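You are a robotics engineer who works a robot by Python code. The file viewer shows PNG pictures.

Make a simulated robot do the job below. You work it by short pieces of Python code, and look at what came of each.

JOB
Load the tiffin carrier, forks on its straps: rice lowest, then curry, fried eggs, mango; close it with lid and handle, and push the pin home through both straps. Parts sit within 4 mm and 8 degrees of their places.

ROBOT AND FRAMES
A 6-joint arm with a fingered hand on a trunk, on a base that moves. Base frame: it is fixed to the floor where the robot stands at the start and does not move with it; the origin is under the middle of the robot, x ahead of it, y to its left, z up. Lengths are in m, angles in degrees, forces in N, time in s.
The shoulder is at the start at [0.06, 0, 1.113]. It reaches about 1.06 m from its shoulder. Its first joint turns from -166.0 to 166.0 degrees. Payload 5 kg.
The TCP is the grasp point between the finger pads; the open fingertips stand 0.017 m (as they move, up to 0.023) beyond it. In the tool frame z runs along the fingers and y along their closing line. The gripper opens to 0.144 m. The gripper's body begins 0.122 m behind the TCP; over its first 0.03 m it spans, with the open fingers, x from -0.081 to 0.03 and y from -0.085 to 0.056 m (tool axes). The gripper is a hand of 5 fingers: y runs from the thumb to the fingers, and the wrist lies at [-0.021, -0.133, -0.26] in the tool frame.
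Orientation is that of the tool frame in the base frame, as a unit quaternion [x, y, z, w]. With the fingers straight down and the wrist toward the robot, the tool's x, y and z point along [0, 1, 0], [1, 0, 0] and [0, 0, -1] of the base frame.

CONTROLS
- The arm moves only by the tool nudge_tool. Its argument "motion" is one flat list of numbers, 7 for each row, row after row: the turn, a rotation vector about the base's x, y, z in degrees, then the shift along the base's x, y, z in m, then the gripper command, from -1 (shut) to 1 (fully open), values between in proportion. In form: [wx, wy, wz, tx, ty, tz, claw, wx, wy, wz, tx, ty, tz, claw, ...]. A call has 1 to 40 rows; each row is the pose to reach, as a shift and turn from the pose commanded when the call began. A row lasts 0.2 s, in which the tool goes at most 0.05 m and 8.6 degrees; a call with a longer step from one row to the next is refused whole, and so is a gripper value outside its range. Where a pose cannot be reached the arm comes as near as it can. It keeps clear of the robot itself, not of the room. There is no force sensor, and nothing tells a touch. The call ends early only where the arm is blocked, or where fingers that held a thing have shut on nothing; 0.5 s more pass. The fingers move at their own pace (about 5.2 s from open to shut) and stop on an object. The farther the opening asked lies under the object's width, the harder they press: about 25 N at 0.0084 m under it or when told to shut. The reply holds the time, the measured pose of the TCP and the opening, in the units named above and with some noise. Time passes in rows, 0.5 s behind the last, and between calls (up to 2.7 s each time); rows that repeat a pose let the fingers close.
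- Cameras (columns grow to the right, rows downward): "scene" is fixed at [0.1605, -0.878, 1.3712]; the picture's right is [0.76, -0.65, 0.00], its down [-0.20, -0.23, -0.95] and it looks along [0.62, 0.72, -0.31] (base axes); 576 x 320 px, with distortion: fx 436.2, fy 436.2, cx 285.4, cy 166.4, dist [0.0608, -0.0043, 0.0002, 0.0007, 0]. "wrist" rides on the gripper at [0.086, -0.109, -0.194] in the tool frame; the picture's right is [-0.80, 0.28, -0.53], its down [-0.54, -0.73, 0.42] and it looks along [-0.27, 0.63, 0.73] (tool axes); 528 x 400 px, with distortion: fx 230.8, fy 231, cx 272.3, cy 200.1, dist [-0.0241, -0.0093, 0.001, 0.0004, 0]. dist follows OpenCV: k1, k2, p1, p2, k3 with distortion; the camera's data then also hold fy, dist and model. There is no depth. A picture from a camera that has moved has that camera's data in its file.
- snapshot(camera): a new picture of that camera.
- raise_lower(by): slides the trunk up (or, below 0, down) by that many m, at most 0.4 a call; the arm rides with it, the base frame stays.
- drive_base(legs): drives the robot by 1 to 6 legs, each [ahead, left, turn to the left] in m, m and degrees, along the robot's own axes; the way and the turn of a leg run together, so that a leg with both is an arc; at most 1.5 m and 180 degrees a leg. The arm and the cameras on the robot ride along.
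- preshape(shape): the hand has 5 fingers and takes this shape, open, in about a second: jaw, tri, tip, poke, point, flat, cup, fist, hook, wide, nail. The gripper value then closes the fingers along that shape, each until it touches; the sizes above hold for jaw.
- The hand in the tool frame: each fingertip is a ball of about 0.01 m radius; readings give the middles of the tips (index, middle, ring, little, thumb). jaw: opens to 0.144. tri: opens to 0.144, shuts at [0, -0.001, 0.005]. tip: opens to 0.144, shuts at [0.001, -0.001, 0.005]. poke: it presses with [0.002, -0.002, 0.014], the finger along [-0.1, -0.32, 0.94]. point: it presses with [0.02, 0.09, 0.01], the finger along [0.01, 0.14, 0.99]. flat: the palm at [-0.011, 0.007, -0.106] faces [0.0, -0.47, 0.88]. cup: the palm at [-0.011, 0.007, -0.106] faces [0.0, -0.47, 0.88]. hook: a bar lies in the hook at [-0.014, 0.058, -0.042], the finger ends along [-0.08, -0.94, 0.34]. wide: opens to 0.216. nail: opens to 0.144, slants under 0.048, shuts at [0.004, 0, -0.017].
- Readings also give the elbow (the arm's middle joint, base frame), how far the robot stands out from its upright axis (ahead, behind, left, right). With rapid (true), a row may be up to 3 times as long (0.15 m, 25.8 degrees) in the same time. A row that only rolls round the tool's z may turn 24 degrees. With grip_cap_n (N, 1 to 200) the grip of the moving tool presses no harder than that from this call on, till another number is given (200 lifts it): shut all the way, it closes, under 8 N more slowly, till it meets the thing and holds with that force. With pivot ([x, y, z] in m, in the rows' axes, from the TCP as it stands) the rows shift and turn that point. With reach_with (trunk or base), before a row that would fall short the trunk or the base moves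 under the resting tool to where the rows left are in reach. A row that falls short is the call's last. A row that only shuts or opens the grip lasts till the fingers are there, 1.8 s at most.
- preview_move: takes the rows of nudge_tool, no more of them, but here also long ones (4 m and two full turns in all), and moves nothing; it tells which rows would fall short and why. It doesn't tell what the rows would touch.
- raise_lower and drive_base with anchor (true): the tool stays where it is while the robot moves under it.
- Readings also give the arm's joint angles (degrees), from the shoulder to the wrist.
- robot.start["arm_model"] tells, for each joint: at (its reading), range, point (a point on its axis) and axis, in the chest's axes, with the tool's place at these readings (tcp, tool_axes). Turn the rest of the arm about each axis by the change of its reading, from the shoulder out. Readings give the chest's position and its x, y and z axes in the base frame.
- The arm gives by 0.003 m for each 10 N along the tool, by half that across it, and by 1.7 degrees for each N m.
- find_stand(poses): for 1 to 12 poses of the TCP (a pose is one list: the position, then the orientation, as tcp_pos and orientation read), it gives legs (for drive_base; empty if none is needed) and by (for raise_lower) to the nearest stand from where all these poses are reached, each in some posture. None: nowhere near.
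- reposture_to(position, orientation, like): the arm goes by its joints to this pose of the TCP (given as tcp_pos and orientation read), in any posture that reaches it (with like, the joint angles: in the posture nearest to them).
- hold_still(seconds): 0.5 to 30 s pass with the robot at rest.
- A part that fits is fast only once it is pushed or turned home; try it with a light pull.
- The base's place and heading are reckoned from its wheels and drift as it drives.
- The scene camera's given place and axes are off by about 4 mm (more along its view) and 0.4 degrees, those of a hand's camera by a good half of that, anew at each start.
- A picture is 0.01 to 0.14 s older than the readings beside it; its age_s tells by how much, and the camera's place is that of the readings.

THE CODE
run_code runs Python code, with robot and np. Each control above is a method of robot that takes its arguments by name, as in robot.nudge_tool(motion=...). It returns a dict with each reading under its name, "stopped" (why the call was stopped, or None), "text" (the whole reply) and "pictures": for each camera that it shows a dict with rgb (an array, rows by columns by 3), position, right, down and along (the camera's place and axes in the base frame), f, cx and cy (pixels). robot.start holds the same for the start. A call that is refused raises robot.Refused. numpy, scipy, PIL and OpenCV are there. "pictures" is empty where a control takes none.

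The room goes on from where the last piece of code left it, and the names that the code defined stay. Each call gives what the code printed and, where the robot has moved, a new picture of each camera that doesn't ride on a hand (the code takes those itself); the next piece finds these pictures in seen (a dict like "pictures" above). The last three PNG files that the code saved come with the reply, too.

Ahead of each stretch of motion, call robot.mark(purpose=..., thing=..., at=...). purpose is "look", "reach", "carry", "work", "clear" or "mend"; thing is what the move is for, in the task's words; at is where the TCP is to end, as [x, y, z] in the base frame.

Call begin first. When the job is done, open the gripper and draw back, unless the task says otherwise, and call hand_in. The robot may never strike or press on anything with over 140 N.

Request:
begin()

```text
The code runs in /workdir/runs/start0.
t: 0.0
tcp_pos: [0.3036, -0.3871, 1.2267]
orientation: [0.707, 0.707, -0.001, 0.0]
finger_gap: 0.1436
shape: jaw
fingertips: [[0.0086, 0.0812, 0.0055], [-0.0156, 0.0825, 0.006], [-0.0387, 0.0833, -0.0005], [-0.0606, 0.0795, -0.0261], [-0.0003, -0.0828, 0.003]]
joint angles: [74.9, -4.4, 0.0, 97.3, 8.1, 94.0, -107.7]
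elbow: [0.0642, -0.0109, 1.4714]
trunk travel left (down, up): [-0.522, 0.068]
robot x, y, heading: [0.001, 0.0013, -0.2]
stands out: [0.412, 0.319, 0.319, 0.477]
chest position: [-0.0009, -0.0009, 1.1138]
chest axes: [[1.0, 0.0, 0.0], [0.0, 1.0, 0.0005], [0.0, -0.0005, 1.0]]
at 0 s; pictures: scene
```

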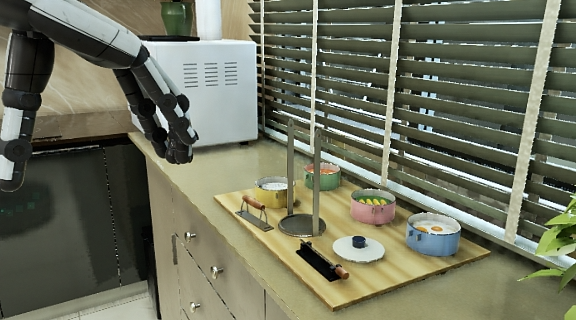

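```python
import json
from PIL import Image
for k,v in robot.start.items():
    if k not in ('pictures',): print(k, v)
def save(p,name,scale=2,crop=None):
    im=Image.fromarray(p['rgb'])
    if crop: im=im.crop(crop)
    im=im.resize((int(im.width*scale),int(im.height*scale)),Image.LANCZOS); im.save(name)
s=robot.snapshot(camera='scene'); w=robot.snapshot(camera='wrist')
print(s.keys())
ps=s['pictures']['scene']; pw=w['pictures']['wrist']
for p in (ps,pw): print({k:v for k,v in p.items() if k!='rgb'})
save(ps,'s.png',5,(200,100,510,320)); save(pw,'w.png',2)
```

```text
stopped None
text t: 0.0
tcp_pos: [0.3036, -0.3871, 1.2267]
orientation: [0.707, 0.707, -0.001, 0.0]
finger_gap: 0.1436
shape: jaw
fingertips: [[0.0086, 0.0812, 0.0055], [-0.0156, 0.0825, 0.006], [-0.0387, 0.0833, -0.0005], [-0.0606, 0.0795, -0.0261], [-0.0003, -0.0828, 0.003]]
joint angles: [74.9, -4.4, 0.0, 97.3, 8.1, 94.0, -107.7]
elbow: [0.0642, -0.0109, 1.4714]
trunk travel left (down, up): [-0.522, 0.068]
robot x, y, heading: [0.001, 0.0013, -0.2]
stands out: [0.412, 0.319, 0.319, 0.477]
chest position: [-0.0009, -0.0009, 1.1138]
chest axes: [[1.0, 0.0, 0.0], [0.0, 1.0, 0.0005], [0.0, -0.0005, 1.0]]
t 0.0
tcp_pos [0.3036, -0.3871, 1.2267]
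orientation [0.707, 0.707, -0.001, 0.0]
finger_gap 0.1436
shape jaw
fingertips [[0.0086, 0.0812, 0.0055], [-0.0156, 0.0825, 0.006], [-0.0387, 0.0833, -0.0005], [-0.0606, 0.0795, -0.0261], [-0.0003, -0.0828, 0.003]]
joint angles [74.9, -4.4, 0.0, 97.3, 8.1, 94.0, -107.7]
elbow [0.0642, -0.0109, 1.4714]
trunk travel left (down, up) [-0.522, 0.068]
robot x, y, heading [0.001, 0.0013, -0.2]
stands out [0.412, 0.319, 0.319, 0.477]
chest position [-0.0009, -0.0009, 1.1138]
chest axes [[1.0, 0.0, 0.0], [0.0, 1.0, 0.0005], [0.0, -0.0005, 1.0]]
arm_model {'at': [74.85, -4.45, 0.0, 97.31, 8.13, 94.04, -107.71], 'range': [[-164.0, 164.0], [-84.0, 118.0], [0.0, 0.0], [2.0, 147.0], [-164.0, 164.0], [-164.0, 164.0], [-172.0, 172.0]], 'point': [[0.06, 0.0005, -0.1714], [0.06, 0.0006, 0.0002], [0.0578, 0.0086, 0.106], [0.063, -0.0104, 0.3559], [0.0978, -0.1389, 0.3885], [0.1706, -0.4078, 0.3747], [0.2128, -0.4079, 0.3189]], 'axis': [[0.0, -0.0005, -1.0], [0.9653, 0.2613, -0.0001], [0.0, 0.0, 0.0], [0.9653, 0.2613, -0.0001], [0.261, -0.9641, -0.0495], [0.9596, -0.264, 0.0974], [0.6021, -0.0008, -0.7984]], 'slides': [False, False, False, False, False, False, False], 'tcp': [0.304, -0.3867, 0.1146], 'tool_axes': [[0.0007, 1.0, -0.0005], [1.0, -0.0007, 0.0003], [0.0003, -0.0005, -1.0]]}
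dict_keys(['stopped', 'text', 'taken', 'pictures'])
{'position': array([ 0.1605, -0.878 ,  1.3712]), 'right': array([ 0.7595, -0.6504,  0.    ]), 'down': array([-0.1987, -0.2321, -0.9522]), 'along': array([ 0.6193,  0.7232, -0.3055]), 'f': 436.2, 'cx': 285.4, 'cy': 166.4, 'fy': 436.2, 'dist': array([ 0.0608, -0.0043,  0.0002,  0.0007,  0.    ]), 'model': 'radial', 'age_s': 0.093}
{'position': array([ 0.1961, -0.3014,  1.4197]), 'right': array([ 0.2847, -0.7962,  0.5339]), 'down': array([-0.7253, -0.543 , -0.4232]), 'along': array([ 0.6269, -0.2668, -0.732 ]), 'f': 230.8, 'cx': 272.3, 'cy': 200.1, 'fy': 231.0, 'dist': array([-0.0241, -0.0093,  0.001 ,  0.0004,  0.    ]), 'model': 'radial', 'age_s': 0.052}
at 0 s; pictures: s.png, w.png
```

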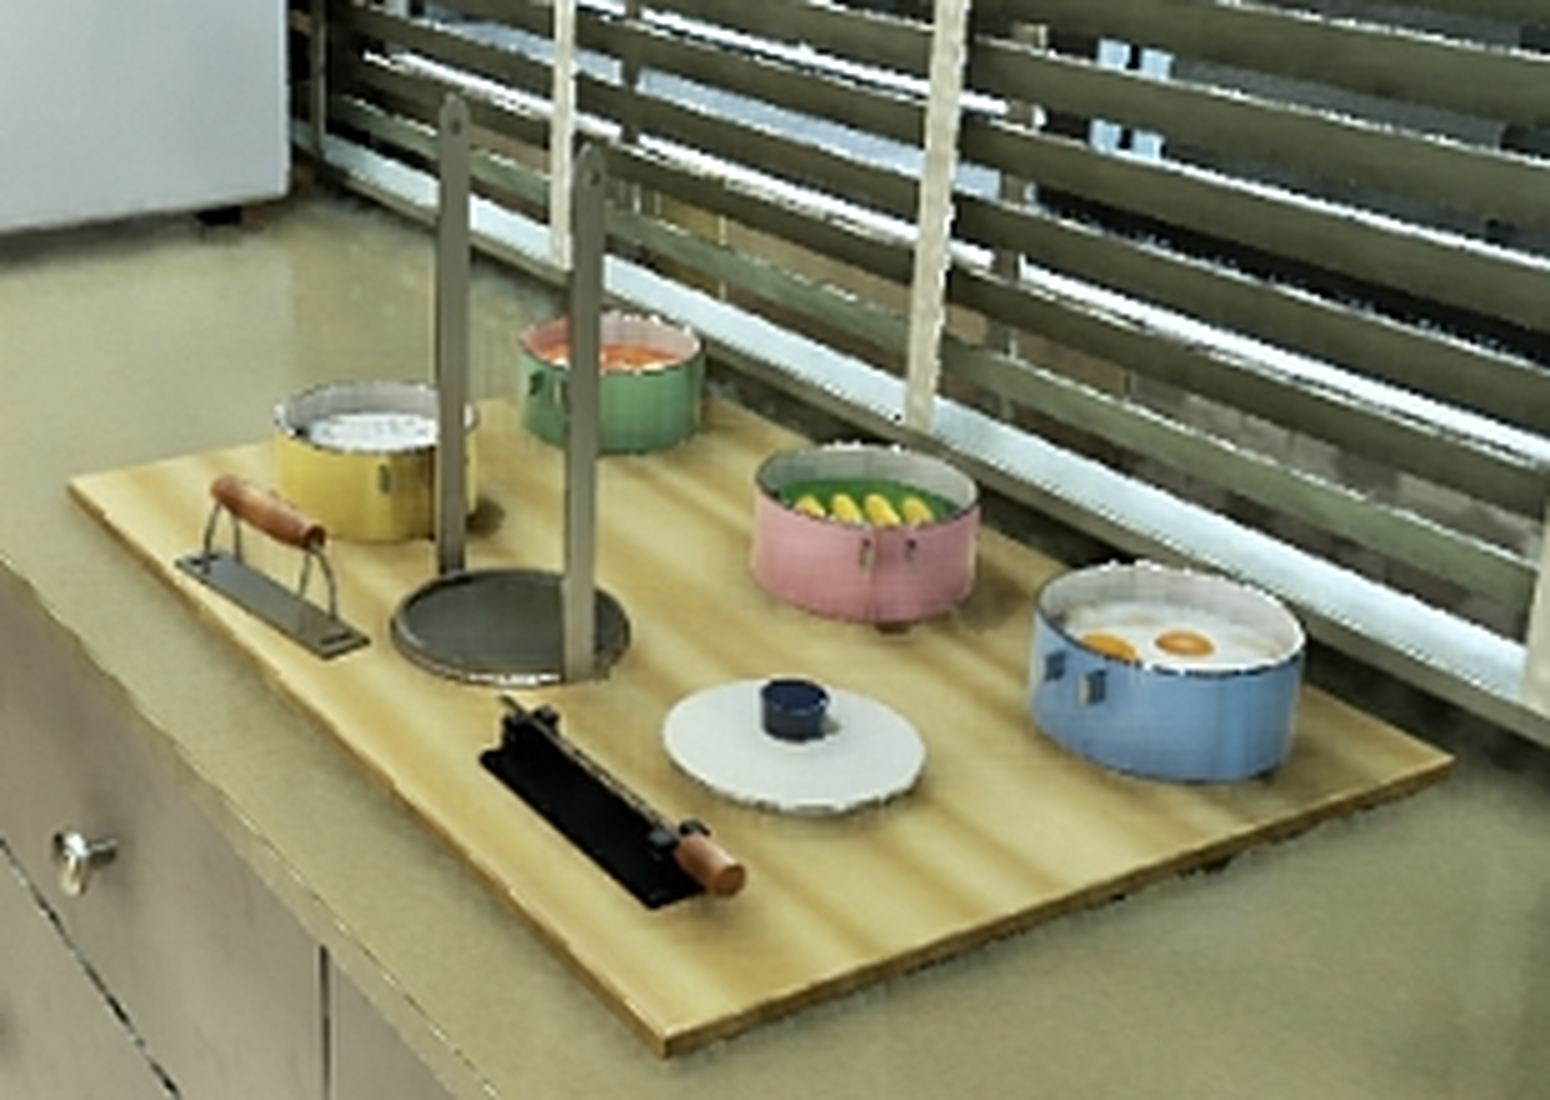

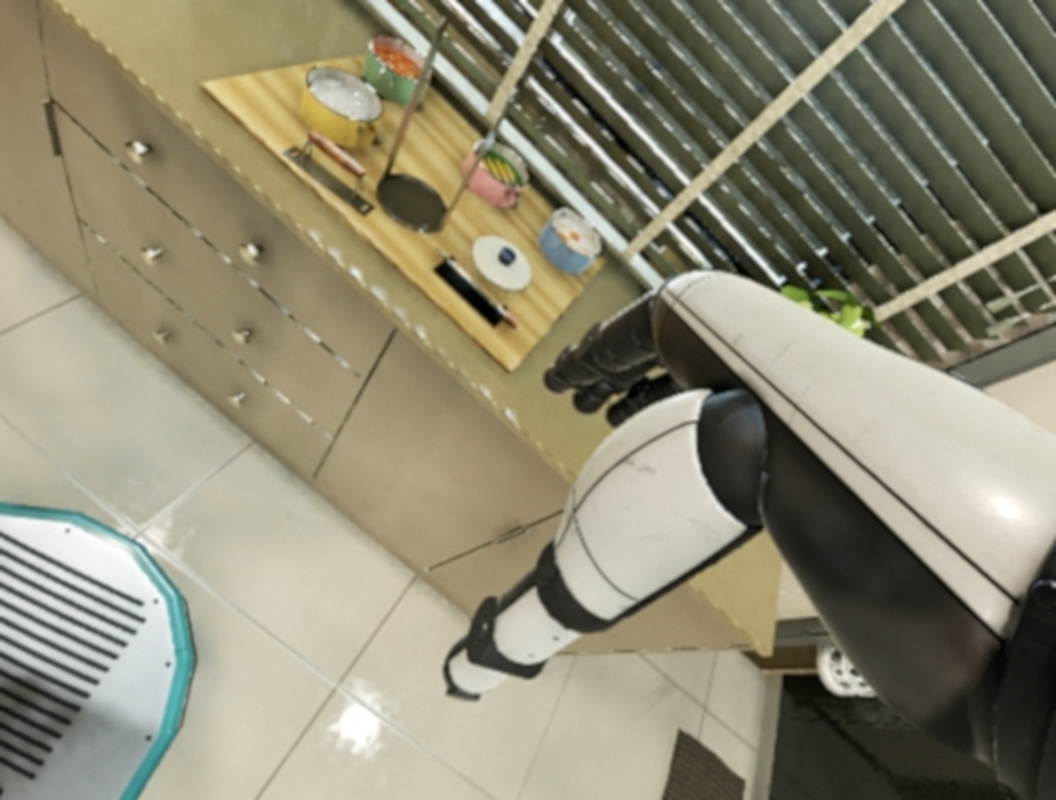

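```python
import cv2
from scipy.spatial.transform import Rotation as Rot
from scipy.optimize import least_squares
np.set_printoptions(precision=4,suppress=True,linewidth=160)
def camR(p):
    R=np.stack([p['right'],p['down'],p['along']],1).astype(float)
    u,_,vt=np.linalg.svd(R); return u@vt
def camK(p): return np.array([[p['f'],0,p['cx']],[0,p['fy'],p['cy']],[0,0,1.]])
def ray(p,uv):
    q=cv2.undistortPoints(np.array([[uv]],float),camK(p),np.array(p['dist'],float))[0,0]
    d=camR(p)@np.array([q[0],q[1],1]); return np.array(p['position'],float),d/np.linalg.norm(d)
def proj(p,X):
    X=np.atleast_2d(np.array(X,float)); Xc=(X-p['position'])@camR(p)
    uv,_=cv2.projectPoints(Xc,np.zeros(3),np.zeros(3),camK(p),np.array(p['dist'],float)); uv=uv[:,0]
    return uv if len(uv)>1 else uv[0]
def onz(p,uv,z):
    o,d=ray(p,uv); return o+d*(z-o[2])/d[2]
def tri(*obs):
    A=np.zeros((3,3));b=np.zeros(3);rs=[ray(p,uv) for p,uv in obs]
    for o,d in rs:
        M=np.eye(3)-np.outer(d,d);A+=M;b+=M@o
    X=np.linalg.solve(A,b)
    return X,[round(float(np.linalg.norm(np.cross(X-o,d)))*1000,1) for o,d in rs]
def snap(cam,n=6):
    ps=[robot.snapshot(camera=cam)['pictures'][cam] for _ in range(n)]
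    p=dict(ps[-1]); p['rgb']=np.clip(np.mean([q['rgb'].astype(float) for q in ps],0)+.5,0,255).astype(np.uint8)
    for k in ('position','right','down','along'): p[k]=np.mean([q[k] for q in ps],0)
    p['sd']=float(np.std([q['rgb'].astype(float) for q in ps],0).mean())
    return p
from PIL import ImageDraw
def view(p,name,crop=None,scale=4,pts=None,lines=None,grid=10,gamma=1.0):
    rgb=p['rgb']
    if gamma!=1: rgb=(255*(rgb/255.)**gamma).astype(np.uint8)
    im=Image.fromarray(rgb)
    if crop is None: crop=(0,0,im.width,im.height)
    crop=tuple(int(c) for c in crop)
    im=im.crop(crop); im=im.resize((int(im.width*scale),int(im.height*scale)),Image.BICUBIC)
    d=ImageDraw.Draw(im)
    f=lambda u,v:((u+.5-crop[0])*scale,(v+.5-crop[1])*scale)
    if grid:
        for u in range(-(-crop[0]//grid)*grid,crop[2],grid):
            x,_=f(u,0); d.line([(x,0),(x,6)],fill=(255,0,0)); d.text((x+2,6),str(u),fill=(255,0,0))
        for v in range(-(-crop[1]//grid)*grid,crop[3],grid):
            _,y=f(0,v); d.line([(0,y),(6,y)],fill=(255,0,0)); d.text((8,y-5),str(v),fill=(255,0,0))
    if lines is not None:
        for L in lines:
            uv=proj(p,L); d.line([f(*q) for q in uv],fill=(255,0,255),width=1)
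    if pts is not None:
        for q in np.atleast_2d(proj(p,pts)):
            x,y=f(*q); d.ellipse([x-2,y-2,x+2,y+2],outline=(255,0,0))
    im.save(name)
S0=snap('scene',10); W0=snap('wrist',10)
print(S0['sd'],W0['sd'], robot.snapshot(camera='scene')['text'])
view(S0,'s1.png',(205,110,365,250),9); view(S0,'s2.png',(285,175,500,318),7); view(W0,'w.png',(90,0,320,195),6)
```

```text
0.7036019042223305 4.275074511784962 taken
at 0 s; pictures: s1.png, s2.png, w.png
```

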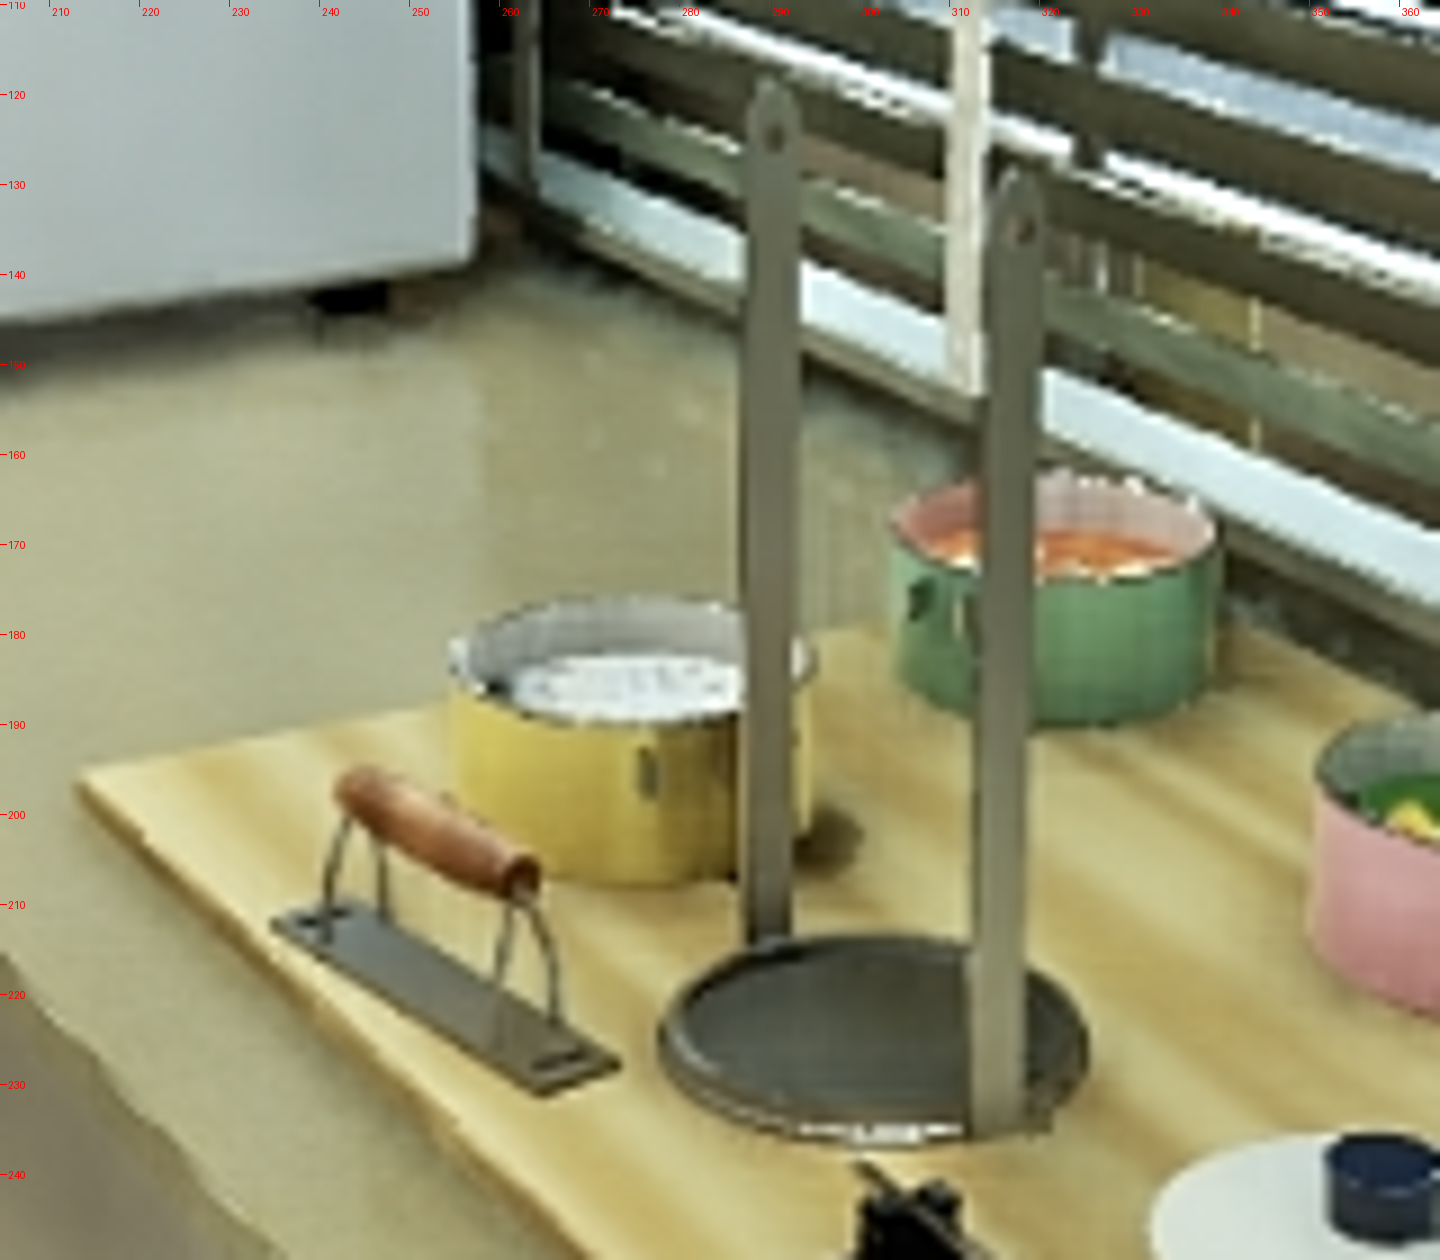

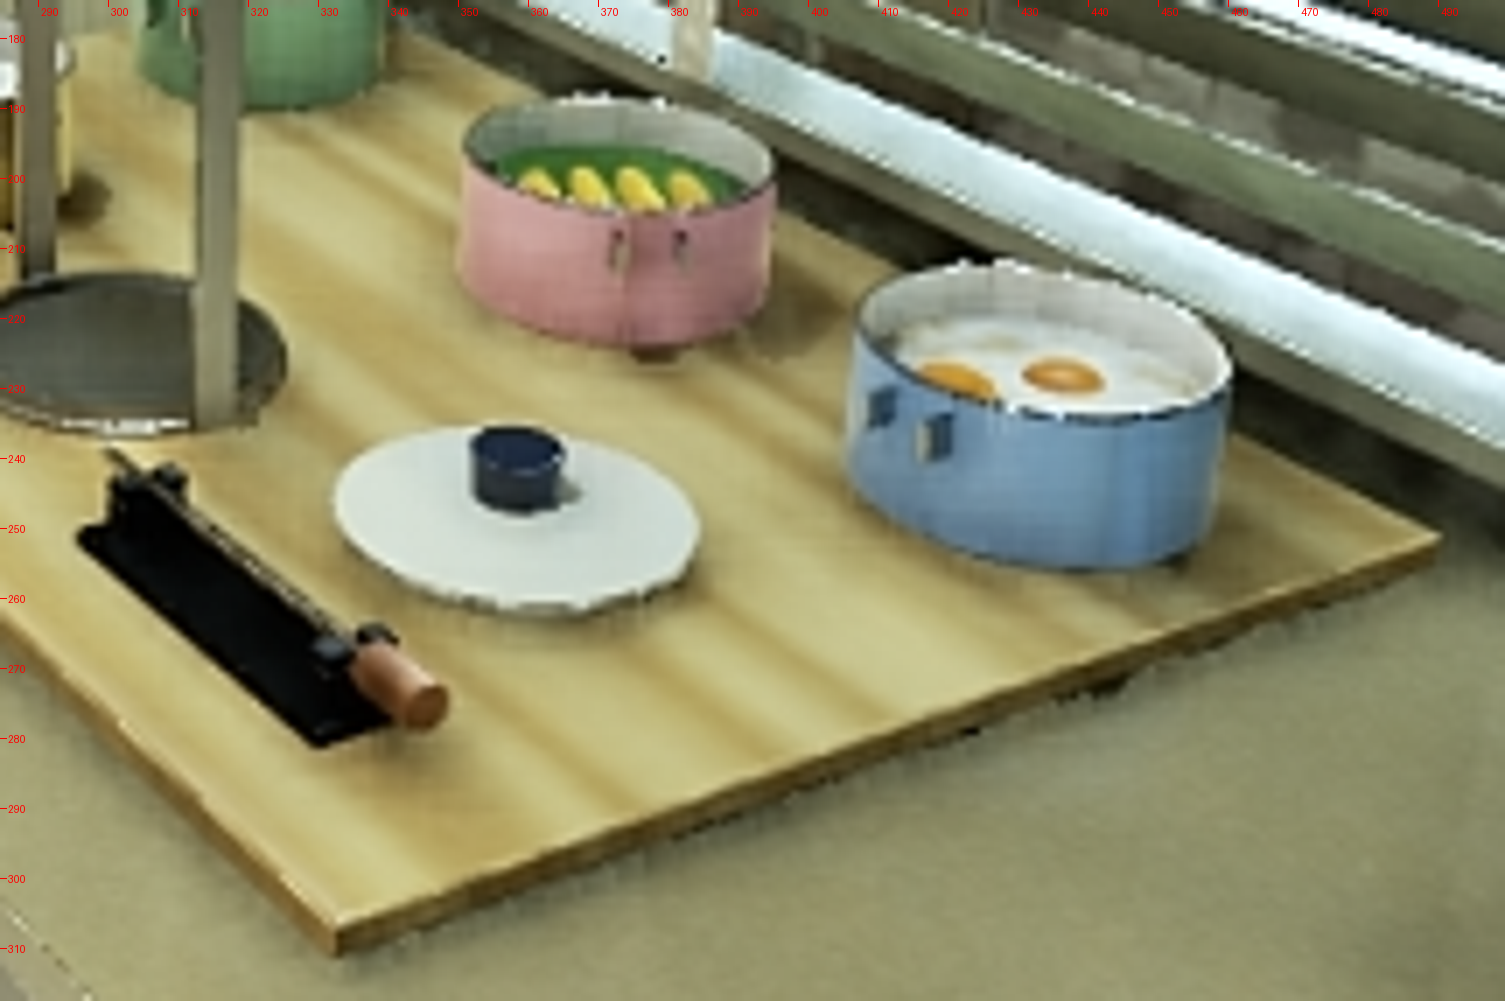

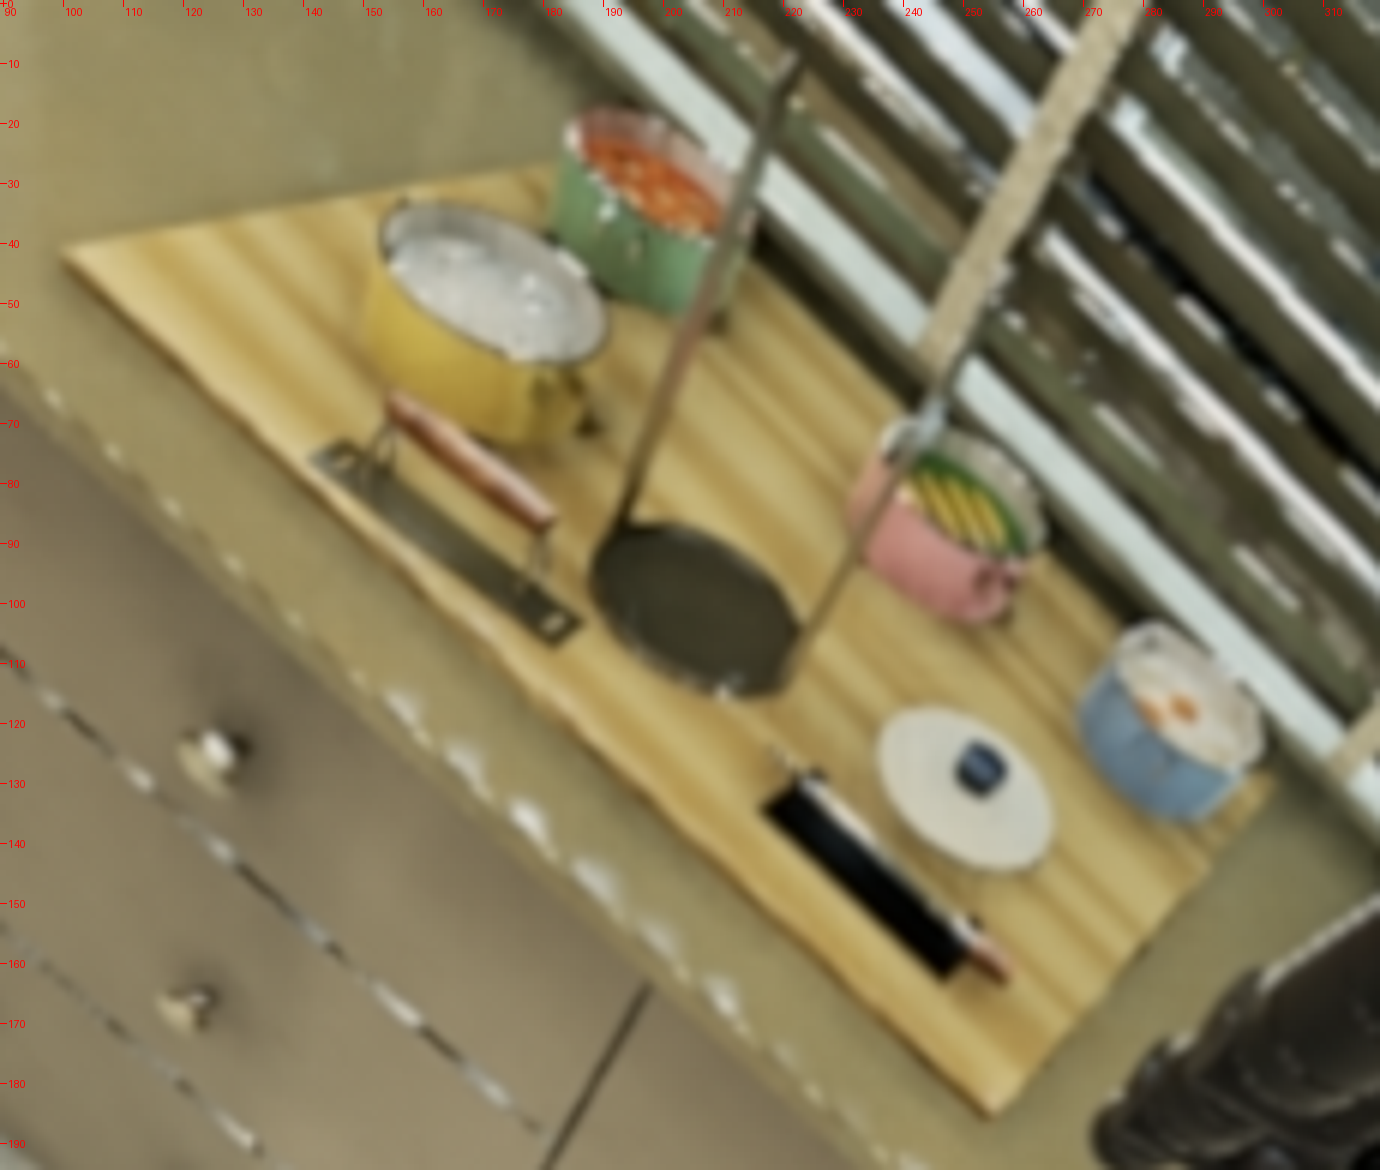

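```python
def P(crop,scale): return lambda x,y:(x/scale+crop[0]-.5,y/scale+crop[1]-.5)
a=P((205,110),9); b=P((285,175),7); c=P((90,0),6)
pairs={'board FL':(a(76,783),c(62,254)),'board FR':(b(337,930),c(993,1112)),'board BR':(b(1440,535),c(1280,785)),
'lid knob top':(b(518,446),c(986,763)),'pin end':(b(427,707),c(1003,975)),'pin tip':(b(108,453),c(772,752)),
'stand c1':(b(76,538),c(759,807)),'stand c2':(b(318,748),c(947,982)),
'h c1':(a(272,921),c(308,462)),'h c2':(a(541,1093),c(558,649)),'h c3':(a(621,1063),c(585,621)),
'grip L':(a(358,785),c(395,403)),'grip R':(a(521,877),c(548,520)),
'strap L top':(a(773,78),c(800,50)),'strap L bot':(a(768,942),c(622,528)),'strap R bot':(a(997,1132),c(790,672)),'strap R top':(a(1018,165),c(985,335)),
'base':(a(875,1035),c(696,610)),'rice rim':(a(632,660),c(494,282)),'curry rim':(a(1057,526),c(658,174)),'mango rim':(b(620,155),c(962,490)),'egg rim':(b(1043,341),c(1190,695)),'yolk':(b(1062,375),c(1184,709))}
for k,(u,v) in pairs.items(): print(k,*tri((S0,u),(W0,v)))
```

```text
board FL [0.768  0.1568 0.8989] [1.9, 1.9]
board FR [ 0.6609 -0.4231  0.8909] [0.3, 0.3]
board BR [ 1.0728 -0.5074  0.8931] [1.4, 1.4]
lid knob top [ 0.8438 -0.3245  0.9264] [2.2, 2.2]
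pin end [ 0.7279 -0.3914  0.912 ] [2.0, 2.0]
pin tip [ 0.7546 -0.2325  0.9181] [1.7, 1.7]
stand c1 [ 0.7331 -0.2422  0.9007] [0.6, 0.6]
stand c2 [ 0.7107 -0.369   0.8975] [0.3, 0.3]
h c1 [0.7458 0.0134 0.9039] [2.8, 2.8]
h c2 [ 0.7405 -0.1228  0.9024] [1.2, 1.2]
h c3 [ 0.7694 -0.1211  0.9014] [1.2, 1.2]
grip L [ 0.7598 -0.0132  0.9514] [2.2, 2.2]
grip R [ 0.757  -0.0939  0.9505] [1.4, 1.4]
strap L top [ 0.8419 -0.0987  1.1576] [3.5, 3.5]
strap L bot [ 0.8391 -0.1009  0.9088] [2.6, 2.6]
strap R bot [ 0.8281 -0.2105  0.9001] [3.4, 3.4]
strap R top [ 0.8025 -0.2233  1.149 ] [16.6, 16.6]
base [ 0.832  -0.1535  0.9005] [3.0, 3.0]
rice rim [0.8823 0.0132 0.9525] [3.0, 3.0]
curry rim [1.0824 0.0274 0.9489] [4.5, 4.5]
mango rim [ 1.019  -0.2229  0.9471] [3.1, 3.1]
egg rim [ 1.0018 -0.4076  0.9451] [1.5, 1.5]
yolk [ 1.0083 -0.4114  0.9317] [2.3, 2.3]
at 0 s; pictures: none, as the robot has not moved
```

```python
view(S0,'s1.png',(0,0,230,210),6,gamma=0.6); view(S0,'s2.png',(110,110,340,320),6); view(W0,'w.png',None,2.8,grid=20)
```

```text
at 0 s; pictures: s1.png, s2.png, w.png
```

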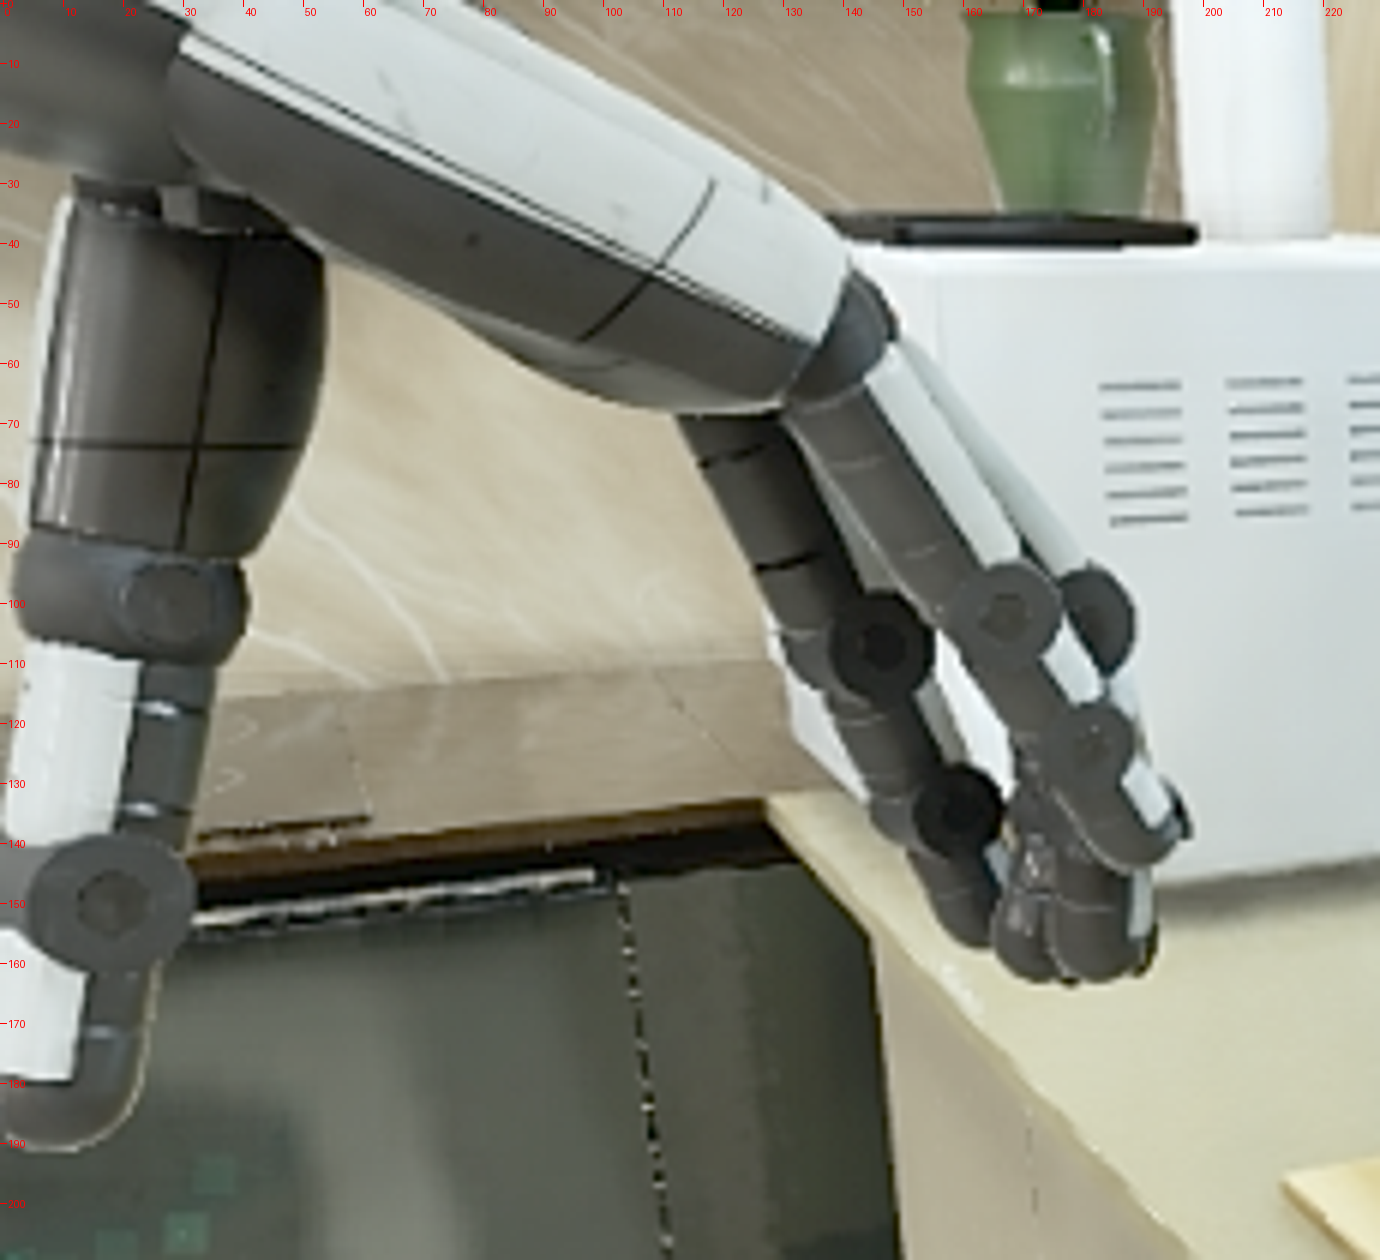

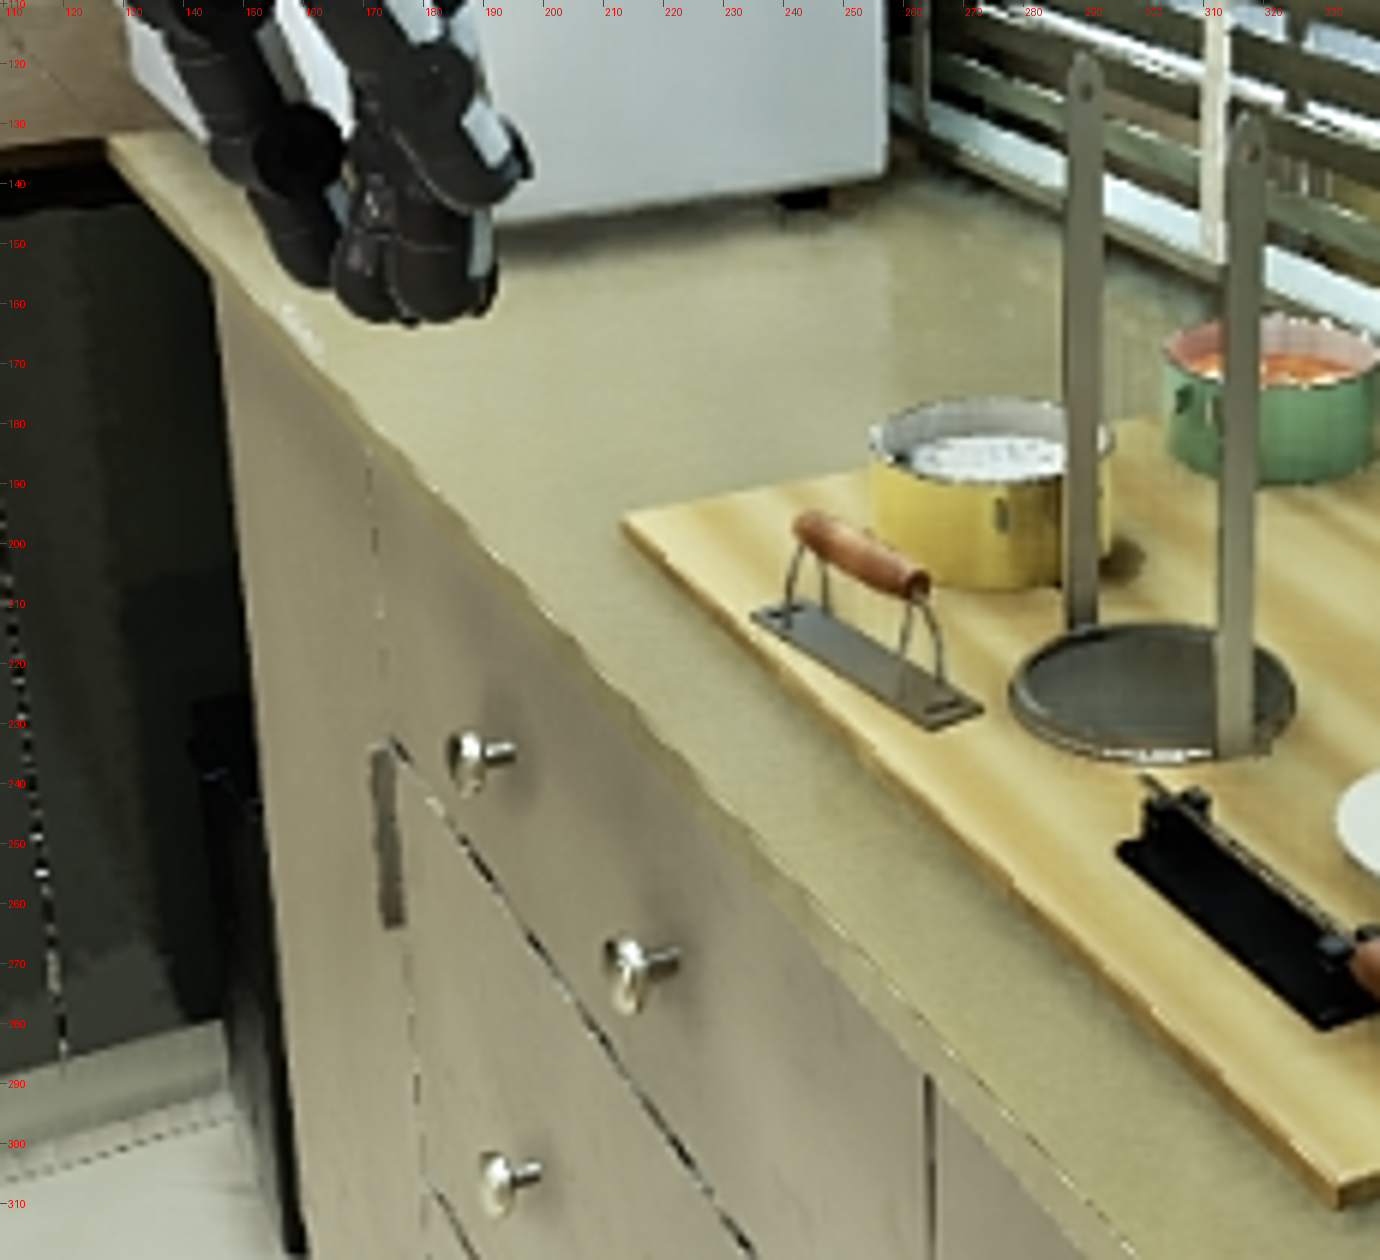

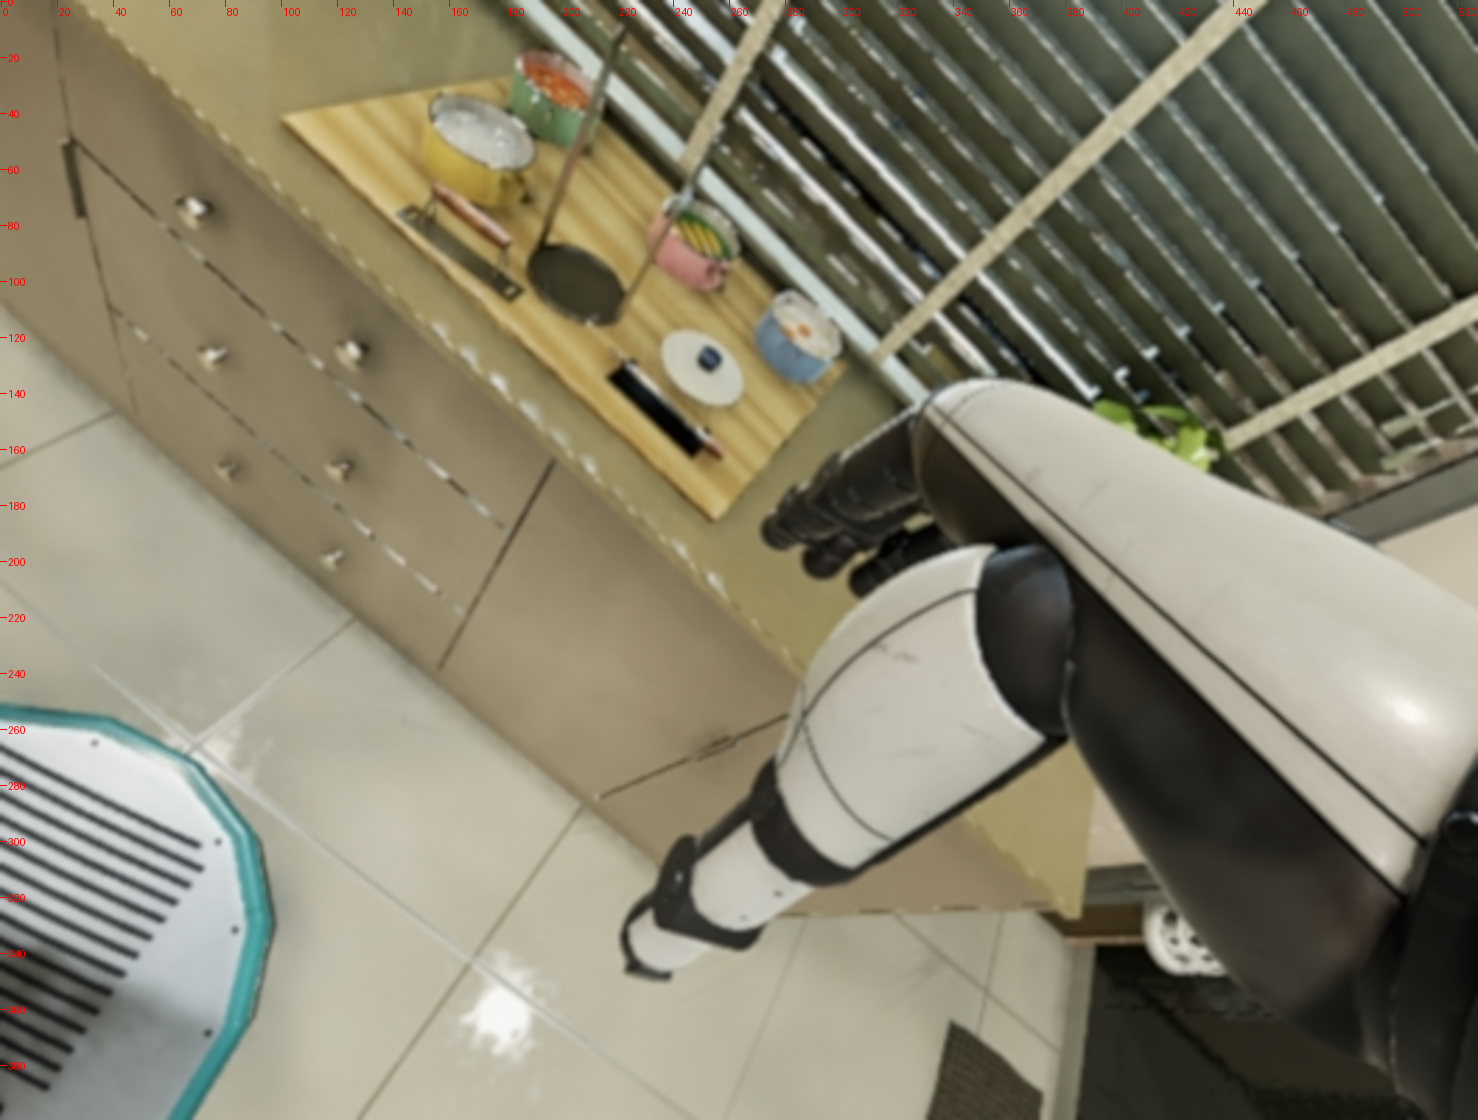

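```python
a=P((0,0),6); b=P((110,110),6); c=P((0,0),2.8)
for k,(u,v) in {'knob1':(b(466,762),c(190,212)),'knob2':(b(625,975),c(347,355)),'knob3':(b(497,1184),c(210,358)),'gap top':(b(929,1075),c(553,461))}.items(): print(k,*tri((S0,u),(W0,v)))
for u in [b(108,140),b(440,490),b(870,982),b(1110,1240)]: print('edge',onz(S0,u,0.885))
for v in [c(155,70),c(500,383),c(715,580),c(1080,917)]: print('edgeW',onz(W0,v,0.885))
for v in [c(115,410),c(355,620),c(585,808)]: print('floor',onz(W0,v,0.0),onz(W0,v,0.08))
st=robot.start; R0=Rot.from_quat(st['orientation']).as_matrix(); p0=np.array(st['tcp_pos'])
def ontool(p,uv,x,R,t):
    o,d=ray(p,uv); o=R.T@(o-t); d=R.T@d; return o+d*(x-o[0])/d[0]
for k,u,x in [('little tip',a(1130,812),-.061),('little DIP',a(1090,745),-.069),('little PIP',a(1008,612),-.072),('little MCP',a(845,320),-.065),('idx tip',a(985,895),.009),('idx DIP',a(958,808),0),('idx PIP',a(882,645),0),('palm edge',a(700,412),-.04),('palm edge2',a(520,355),-.06),('palm edge3',a(200,170),-.07),('thumb tip',a(55,1070),0),('thumb IP',a(112,905),-.012),('thumb MCP',a(175,600),-.015),('thumb in',a(325,320),0),('thumb in2',a(280,500),0)]:
    print(k,ontool(S0,u,x,R0,p0))
print(proj(S0,np.array(st['fingertips'])@R0.T+p0)*6); print(proj(W0,np.array(st['fingertips'])@R0.T+p0)*2.8)
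# blinds
print('tape2 bottom',*tri((S0,(383.5,186)),(W0,(243.5,61))))
print('tape3 bottom',*tri((S0,(510,241)),(W0,c(878,358))))
```

```text
knob1 [0.7055 0.2113 0.771 ] [1.4, 1.4]
knob2 [ 0.6662 -0.0014  0.7648] [1.0, 1.0]
knob3 [0.7085 0.213  0.5262] [0.0, 0.0]
gap top [ 0.6397 -0.2478  0.848 ] [2.9, 2.9]
edge [0.9157 1.1578 0.885 ]
edge [0.7422 0.2889 0.885 ]
edge [ 0.6282 -0.2336  0.885 ]
edge [ 0.5982 -0.3913  0.885 ]
edgeW [0.7342 0.2673 0.885 ]
edgeW [ 0.6526 -0.1654  0.885 ]
edgeW [ 0.5948 -0.4527  0.885 ]
edgeW [ 0.4732 -1.0352  0.885 ]
floor [0.802  0.5371 0.    ] [0.7679 0.4898 0.08  ]
floor [ 0.6794 -0.054   0.    ] [ 0.6521 -0.0679  0.08  ]
floor [ 0.564  -0.6459  0.    ] [ 0.5432 -0.6265  0.08  ]
little tip [-0.061   0.0824 -0.0295]
little DIP [-0.069   0.0713 -0.0449]
little PIP [-0.072   0.0565 -0.0705]
little MCP [-0.065   0.0363 -0.1188]
idx tip [0.009  0.0847 0.0015]
idx DIP [ 0.      0.0766 -0.02  ]
idx PIP [ 0.      0.0643 -0.0543]
palm edge [-0.04    0.0205 -0.1033]
palm edge2 [-0.06   -0.0123 -0.1148]
palm edge3 [-0.07   -0.0524 -0.1407]
thumb tip [ 0.     -0.0807  0.    ]
thumb IP [-0.012  -0.0704 -0.0287]
thumb MCP [-0.015  -0.0547 -0.0762]
thumb in [ 0.     -0.0233 -0.1172]
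thumb in2 [ 0.     -0.0344 -0.0889]
[[ 968.5513  913.9893]
 [1028.8266  940.2004]
 [1085.1838  932.915 ]
 [1113.1258  828.8606]
 [  40.5023 1087.3329]]
[[783.0209 535.4271]
 [825.4087 563.5505]
 [873.5821 583.7624]
 [949.102  593.7587]
 [660.243  953.8404]]
tape2 bottom [ 1.1622 -0.148   0.919 ] [5.0, 5.0]
tape3 bottom [ 1.0949 -0.5355  0.9217] [1.0, 1.0]
at 0 s; pictures: none, as the robot has not moved
```

```python
a=P((205,110),9); b=P((285,175),7); c=P((90,0),6)
def circ(c,r,z,n=72):
    t=np.linspace(0,2*np.pi,n+1); return np.stack([c[0]+r*np.cos(t),c[1]+r*np.sin(t),np.full(n+1,z)],1)
def dpoly(uv,q):
    A=uv[:-1];B=uv[1:];d=B-A;t=np.clip(((q-A)*d).sum(1)/(d*d).sum(1),0,1);e=q-(A+d*t[:,None]);D=np.linalg.norm(e,axis=1);i=D.argmin()
    return D[i]*np.sign(d[i,0]*e[i,1]-d[i,1]*e[i,0])
ZB=0.896
T={'eggs':dict(rim=[b(*q) for q in [(853,325),(870,290),(930,267),(1000,261),(1100,277),(1190,315),(1232,365),(1215,397),(1150,416),(1060,414),(960,393),(890,362)]],bot=[b(*q) for q in [(855,490),(900,530),(980,558),(1080,570),(1160,562),(1205,535)]],c=(1.0,-.41)),
'mango':dict(rim=[b(*q) for q in [(463,150),(480,122),(530,103),(620,97),(710,113),(760,142),(775,170),(750,194),(690,210),(600,208),(520,190),(480,172)]],bot=[b(*q) for q in [(465,290),(510,324),(580,342),(650,346),(720,336),(760,310)]],c=(1.02,-.22)),
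'rice':dict(rim=[a(*q) for q in [(450,660),(480,627),(540,606),(630,597),(720,604),(815,660),(730,715),(630,724),(540,714),(480,692)]],bot=[a(*q) for q in [(560,880),(630,886),(700,880)]],c=(.88,.01)),
'curry':dict(rim=[a(*q) for q in [(892,522),(920,494),(970,478),(1060,472),(1160,488),(1220,530),(1190,563),(1120,578),(1050,578),(950,562),(910,543)]],bot=[a(*q) for q in [(900,680),(950,712),(1060,728),(1140,722),(1200,695)]],c=(1.08,.03))}
for k,t in T.items():
    f=lambda x:[dpoly(proj(S0,circ(x[:2],x[2],ZB+x[3])),np.array(q)) for q in t['rim']]+[dpoly(proj(S0,circ(x[:2],x[2],ZB)),np.array(q)) for q in t['bot']]
    r=least_squares(f,[*t['c'],.055,.05],x_scale=.001); print(k,r.x,np.abs(r.fun).max()); t['x']=r.x
for k,pts,z in [('lid',[b(*q) for q in [(333,505),(360,460),(430,430),(580,432),(660,468),(700,530),(670,583),(600,606),(500,603),(400,575),(350,540)]],ZB+.008),('base',[a(*q) for q in [(658,1040),(690,985),(800,938),(880,934),(960,947),(1060,992),(1090,1045),(1060,1098),(900,1132),(780,1118),(690,1082)]],ZB+.008)]:
    r=least_squares(lambda x:[dpoly(proj(S0,circ(x[:2],x[2],z)),np.array(q)) for q in pts],[.84,-.32 if k=='lid' else -.15,.055],x_scale=.001); print(k,r.x,np.abs(r.fun).max())
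def oncyl(p,uv,c,r):
    o,d=ray(p,uv); e=o[:2]-c[:2]; A=d[:2]@d[:2];B=e@d[:2];C=e@e-r*r; t=(-B-np.sqrt(B*B-A*C))/A; X=o+d*t
    return round(np.degrees(np.arctan2(X[1]-c[1],X[0]-c[0])),1),round(X[2]-ZB,4)
for k,pts in {'eggs':[b(893,402),b(950,432)],'mango':[b(620,243),b(680,243)],'rice':[a(643,768)],'curry':[a(932,596)]}.items(): print(k,[oncyl(S0,q,T[k]['x'],T[k]['x'][2]) for q in pts])
```

```text
eggs [ 1.0012 -0.4071  0.0573  0.0524] 0.4377946992246066
mango [ 1.0249 -0.2187  0.0568  0.0525] 0.36445867410592847
rice [0.8958 0.0265 0.0577 0.0533] 0.3156944283466249
curry [1.0936 0.0357 0.0572 0.0534] 0.40590238025405295
lid [ 0.8479 -0.3234  0.0581] 0.8343047541441861
base [ 0.8344 -0.1533  0.0605] 0.802078698470763
eggs [(np.float64(163.9), np.float64(0.0404)), (np.float64(-174.1), np.float64(0.039))]
mango [(np.float64(-139.8), np.float64(0.04)), (np.float64(-118.1), np.float64(0.0398))]
rice [(np.float64(-126.5), np.float64(0.0385))]
curry [(np.float64(177.6), np.float64(0.0391))]
at 0 s; pictures: none, as the robot has not moved
```

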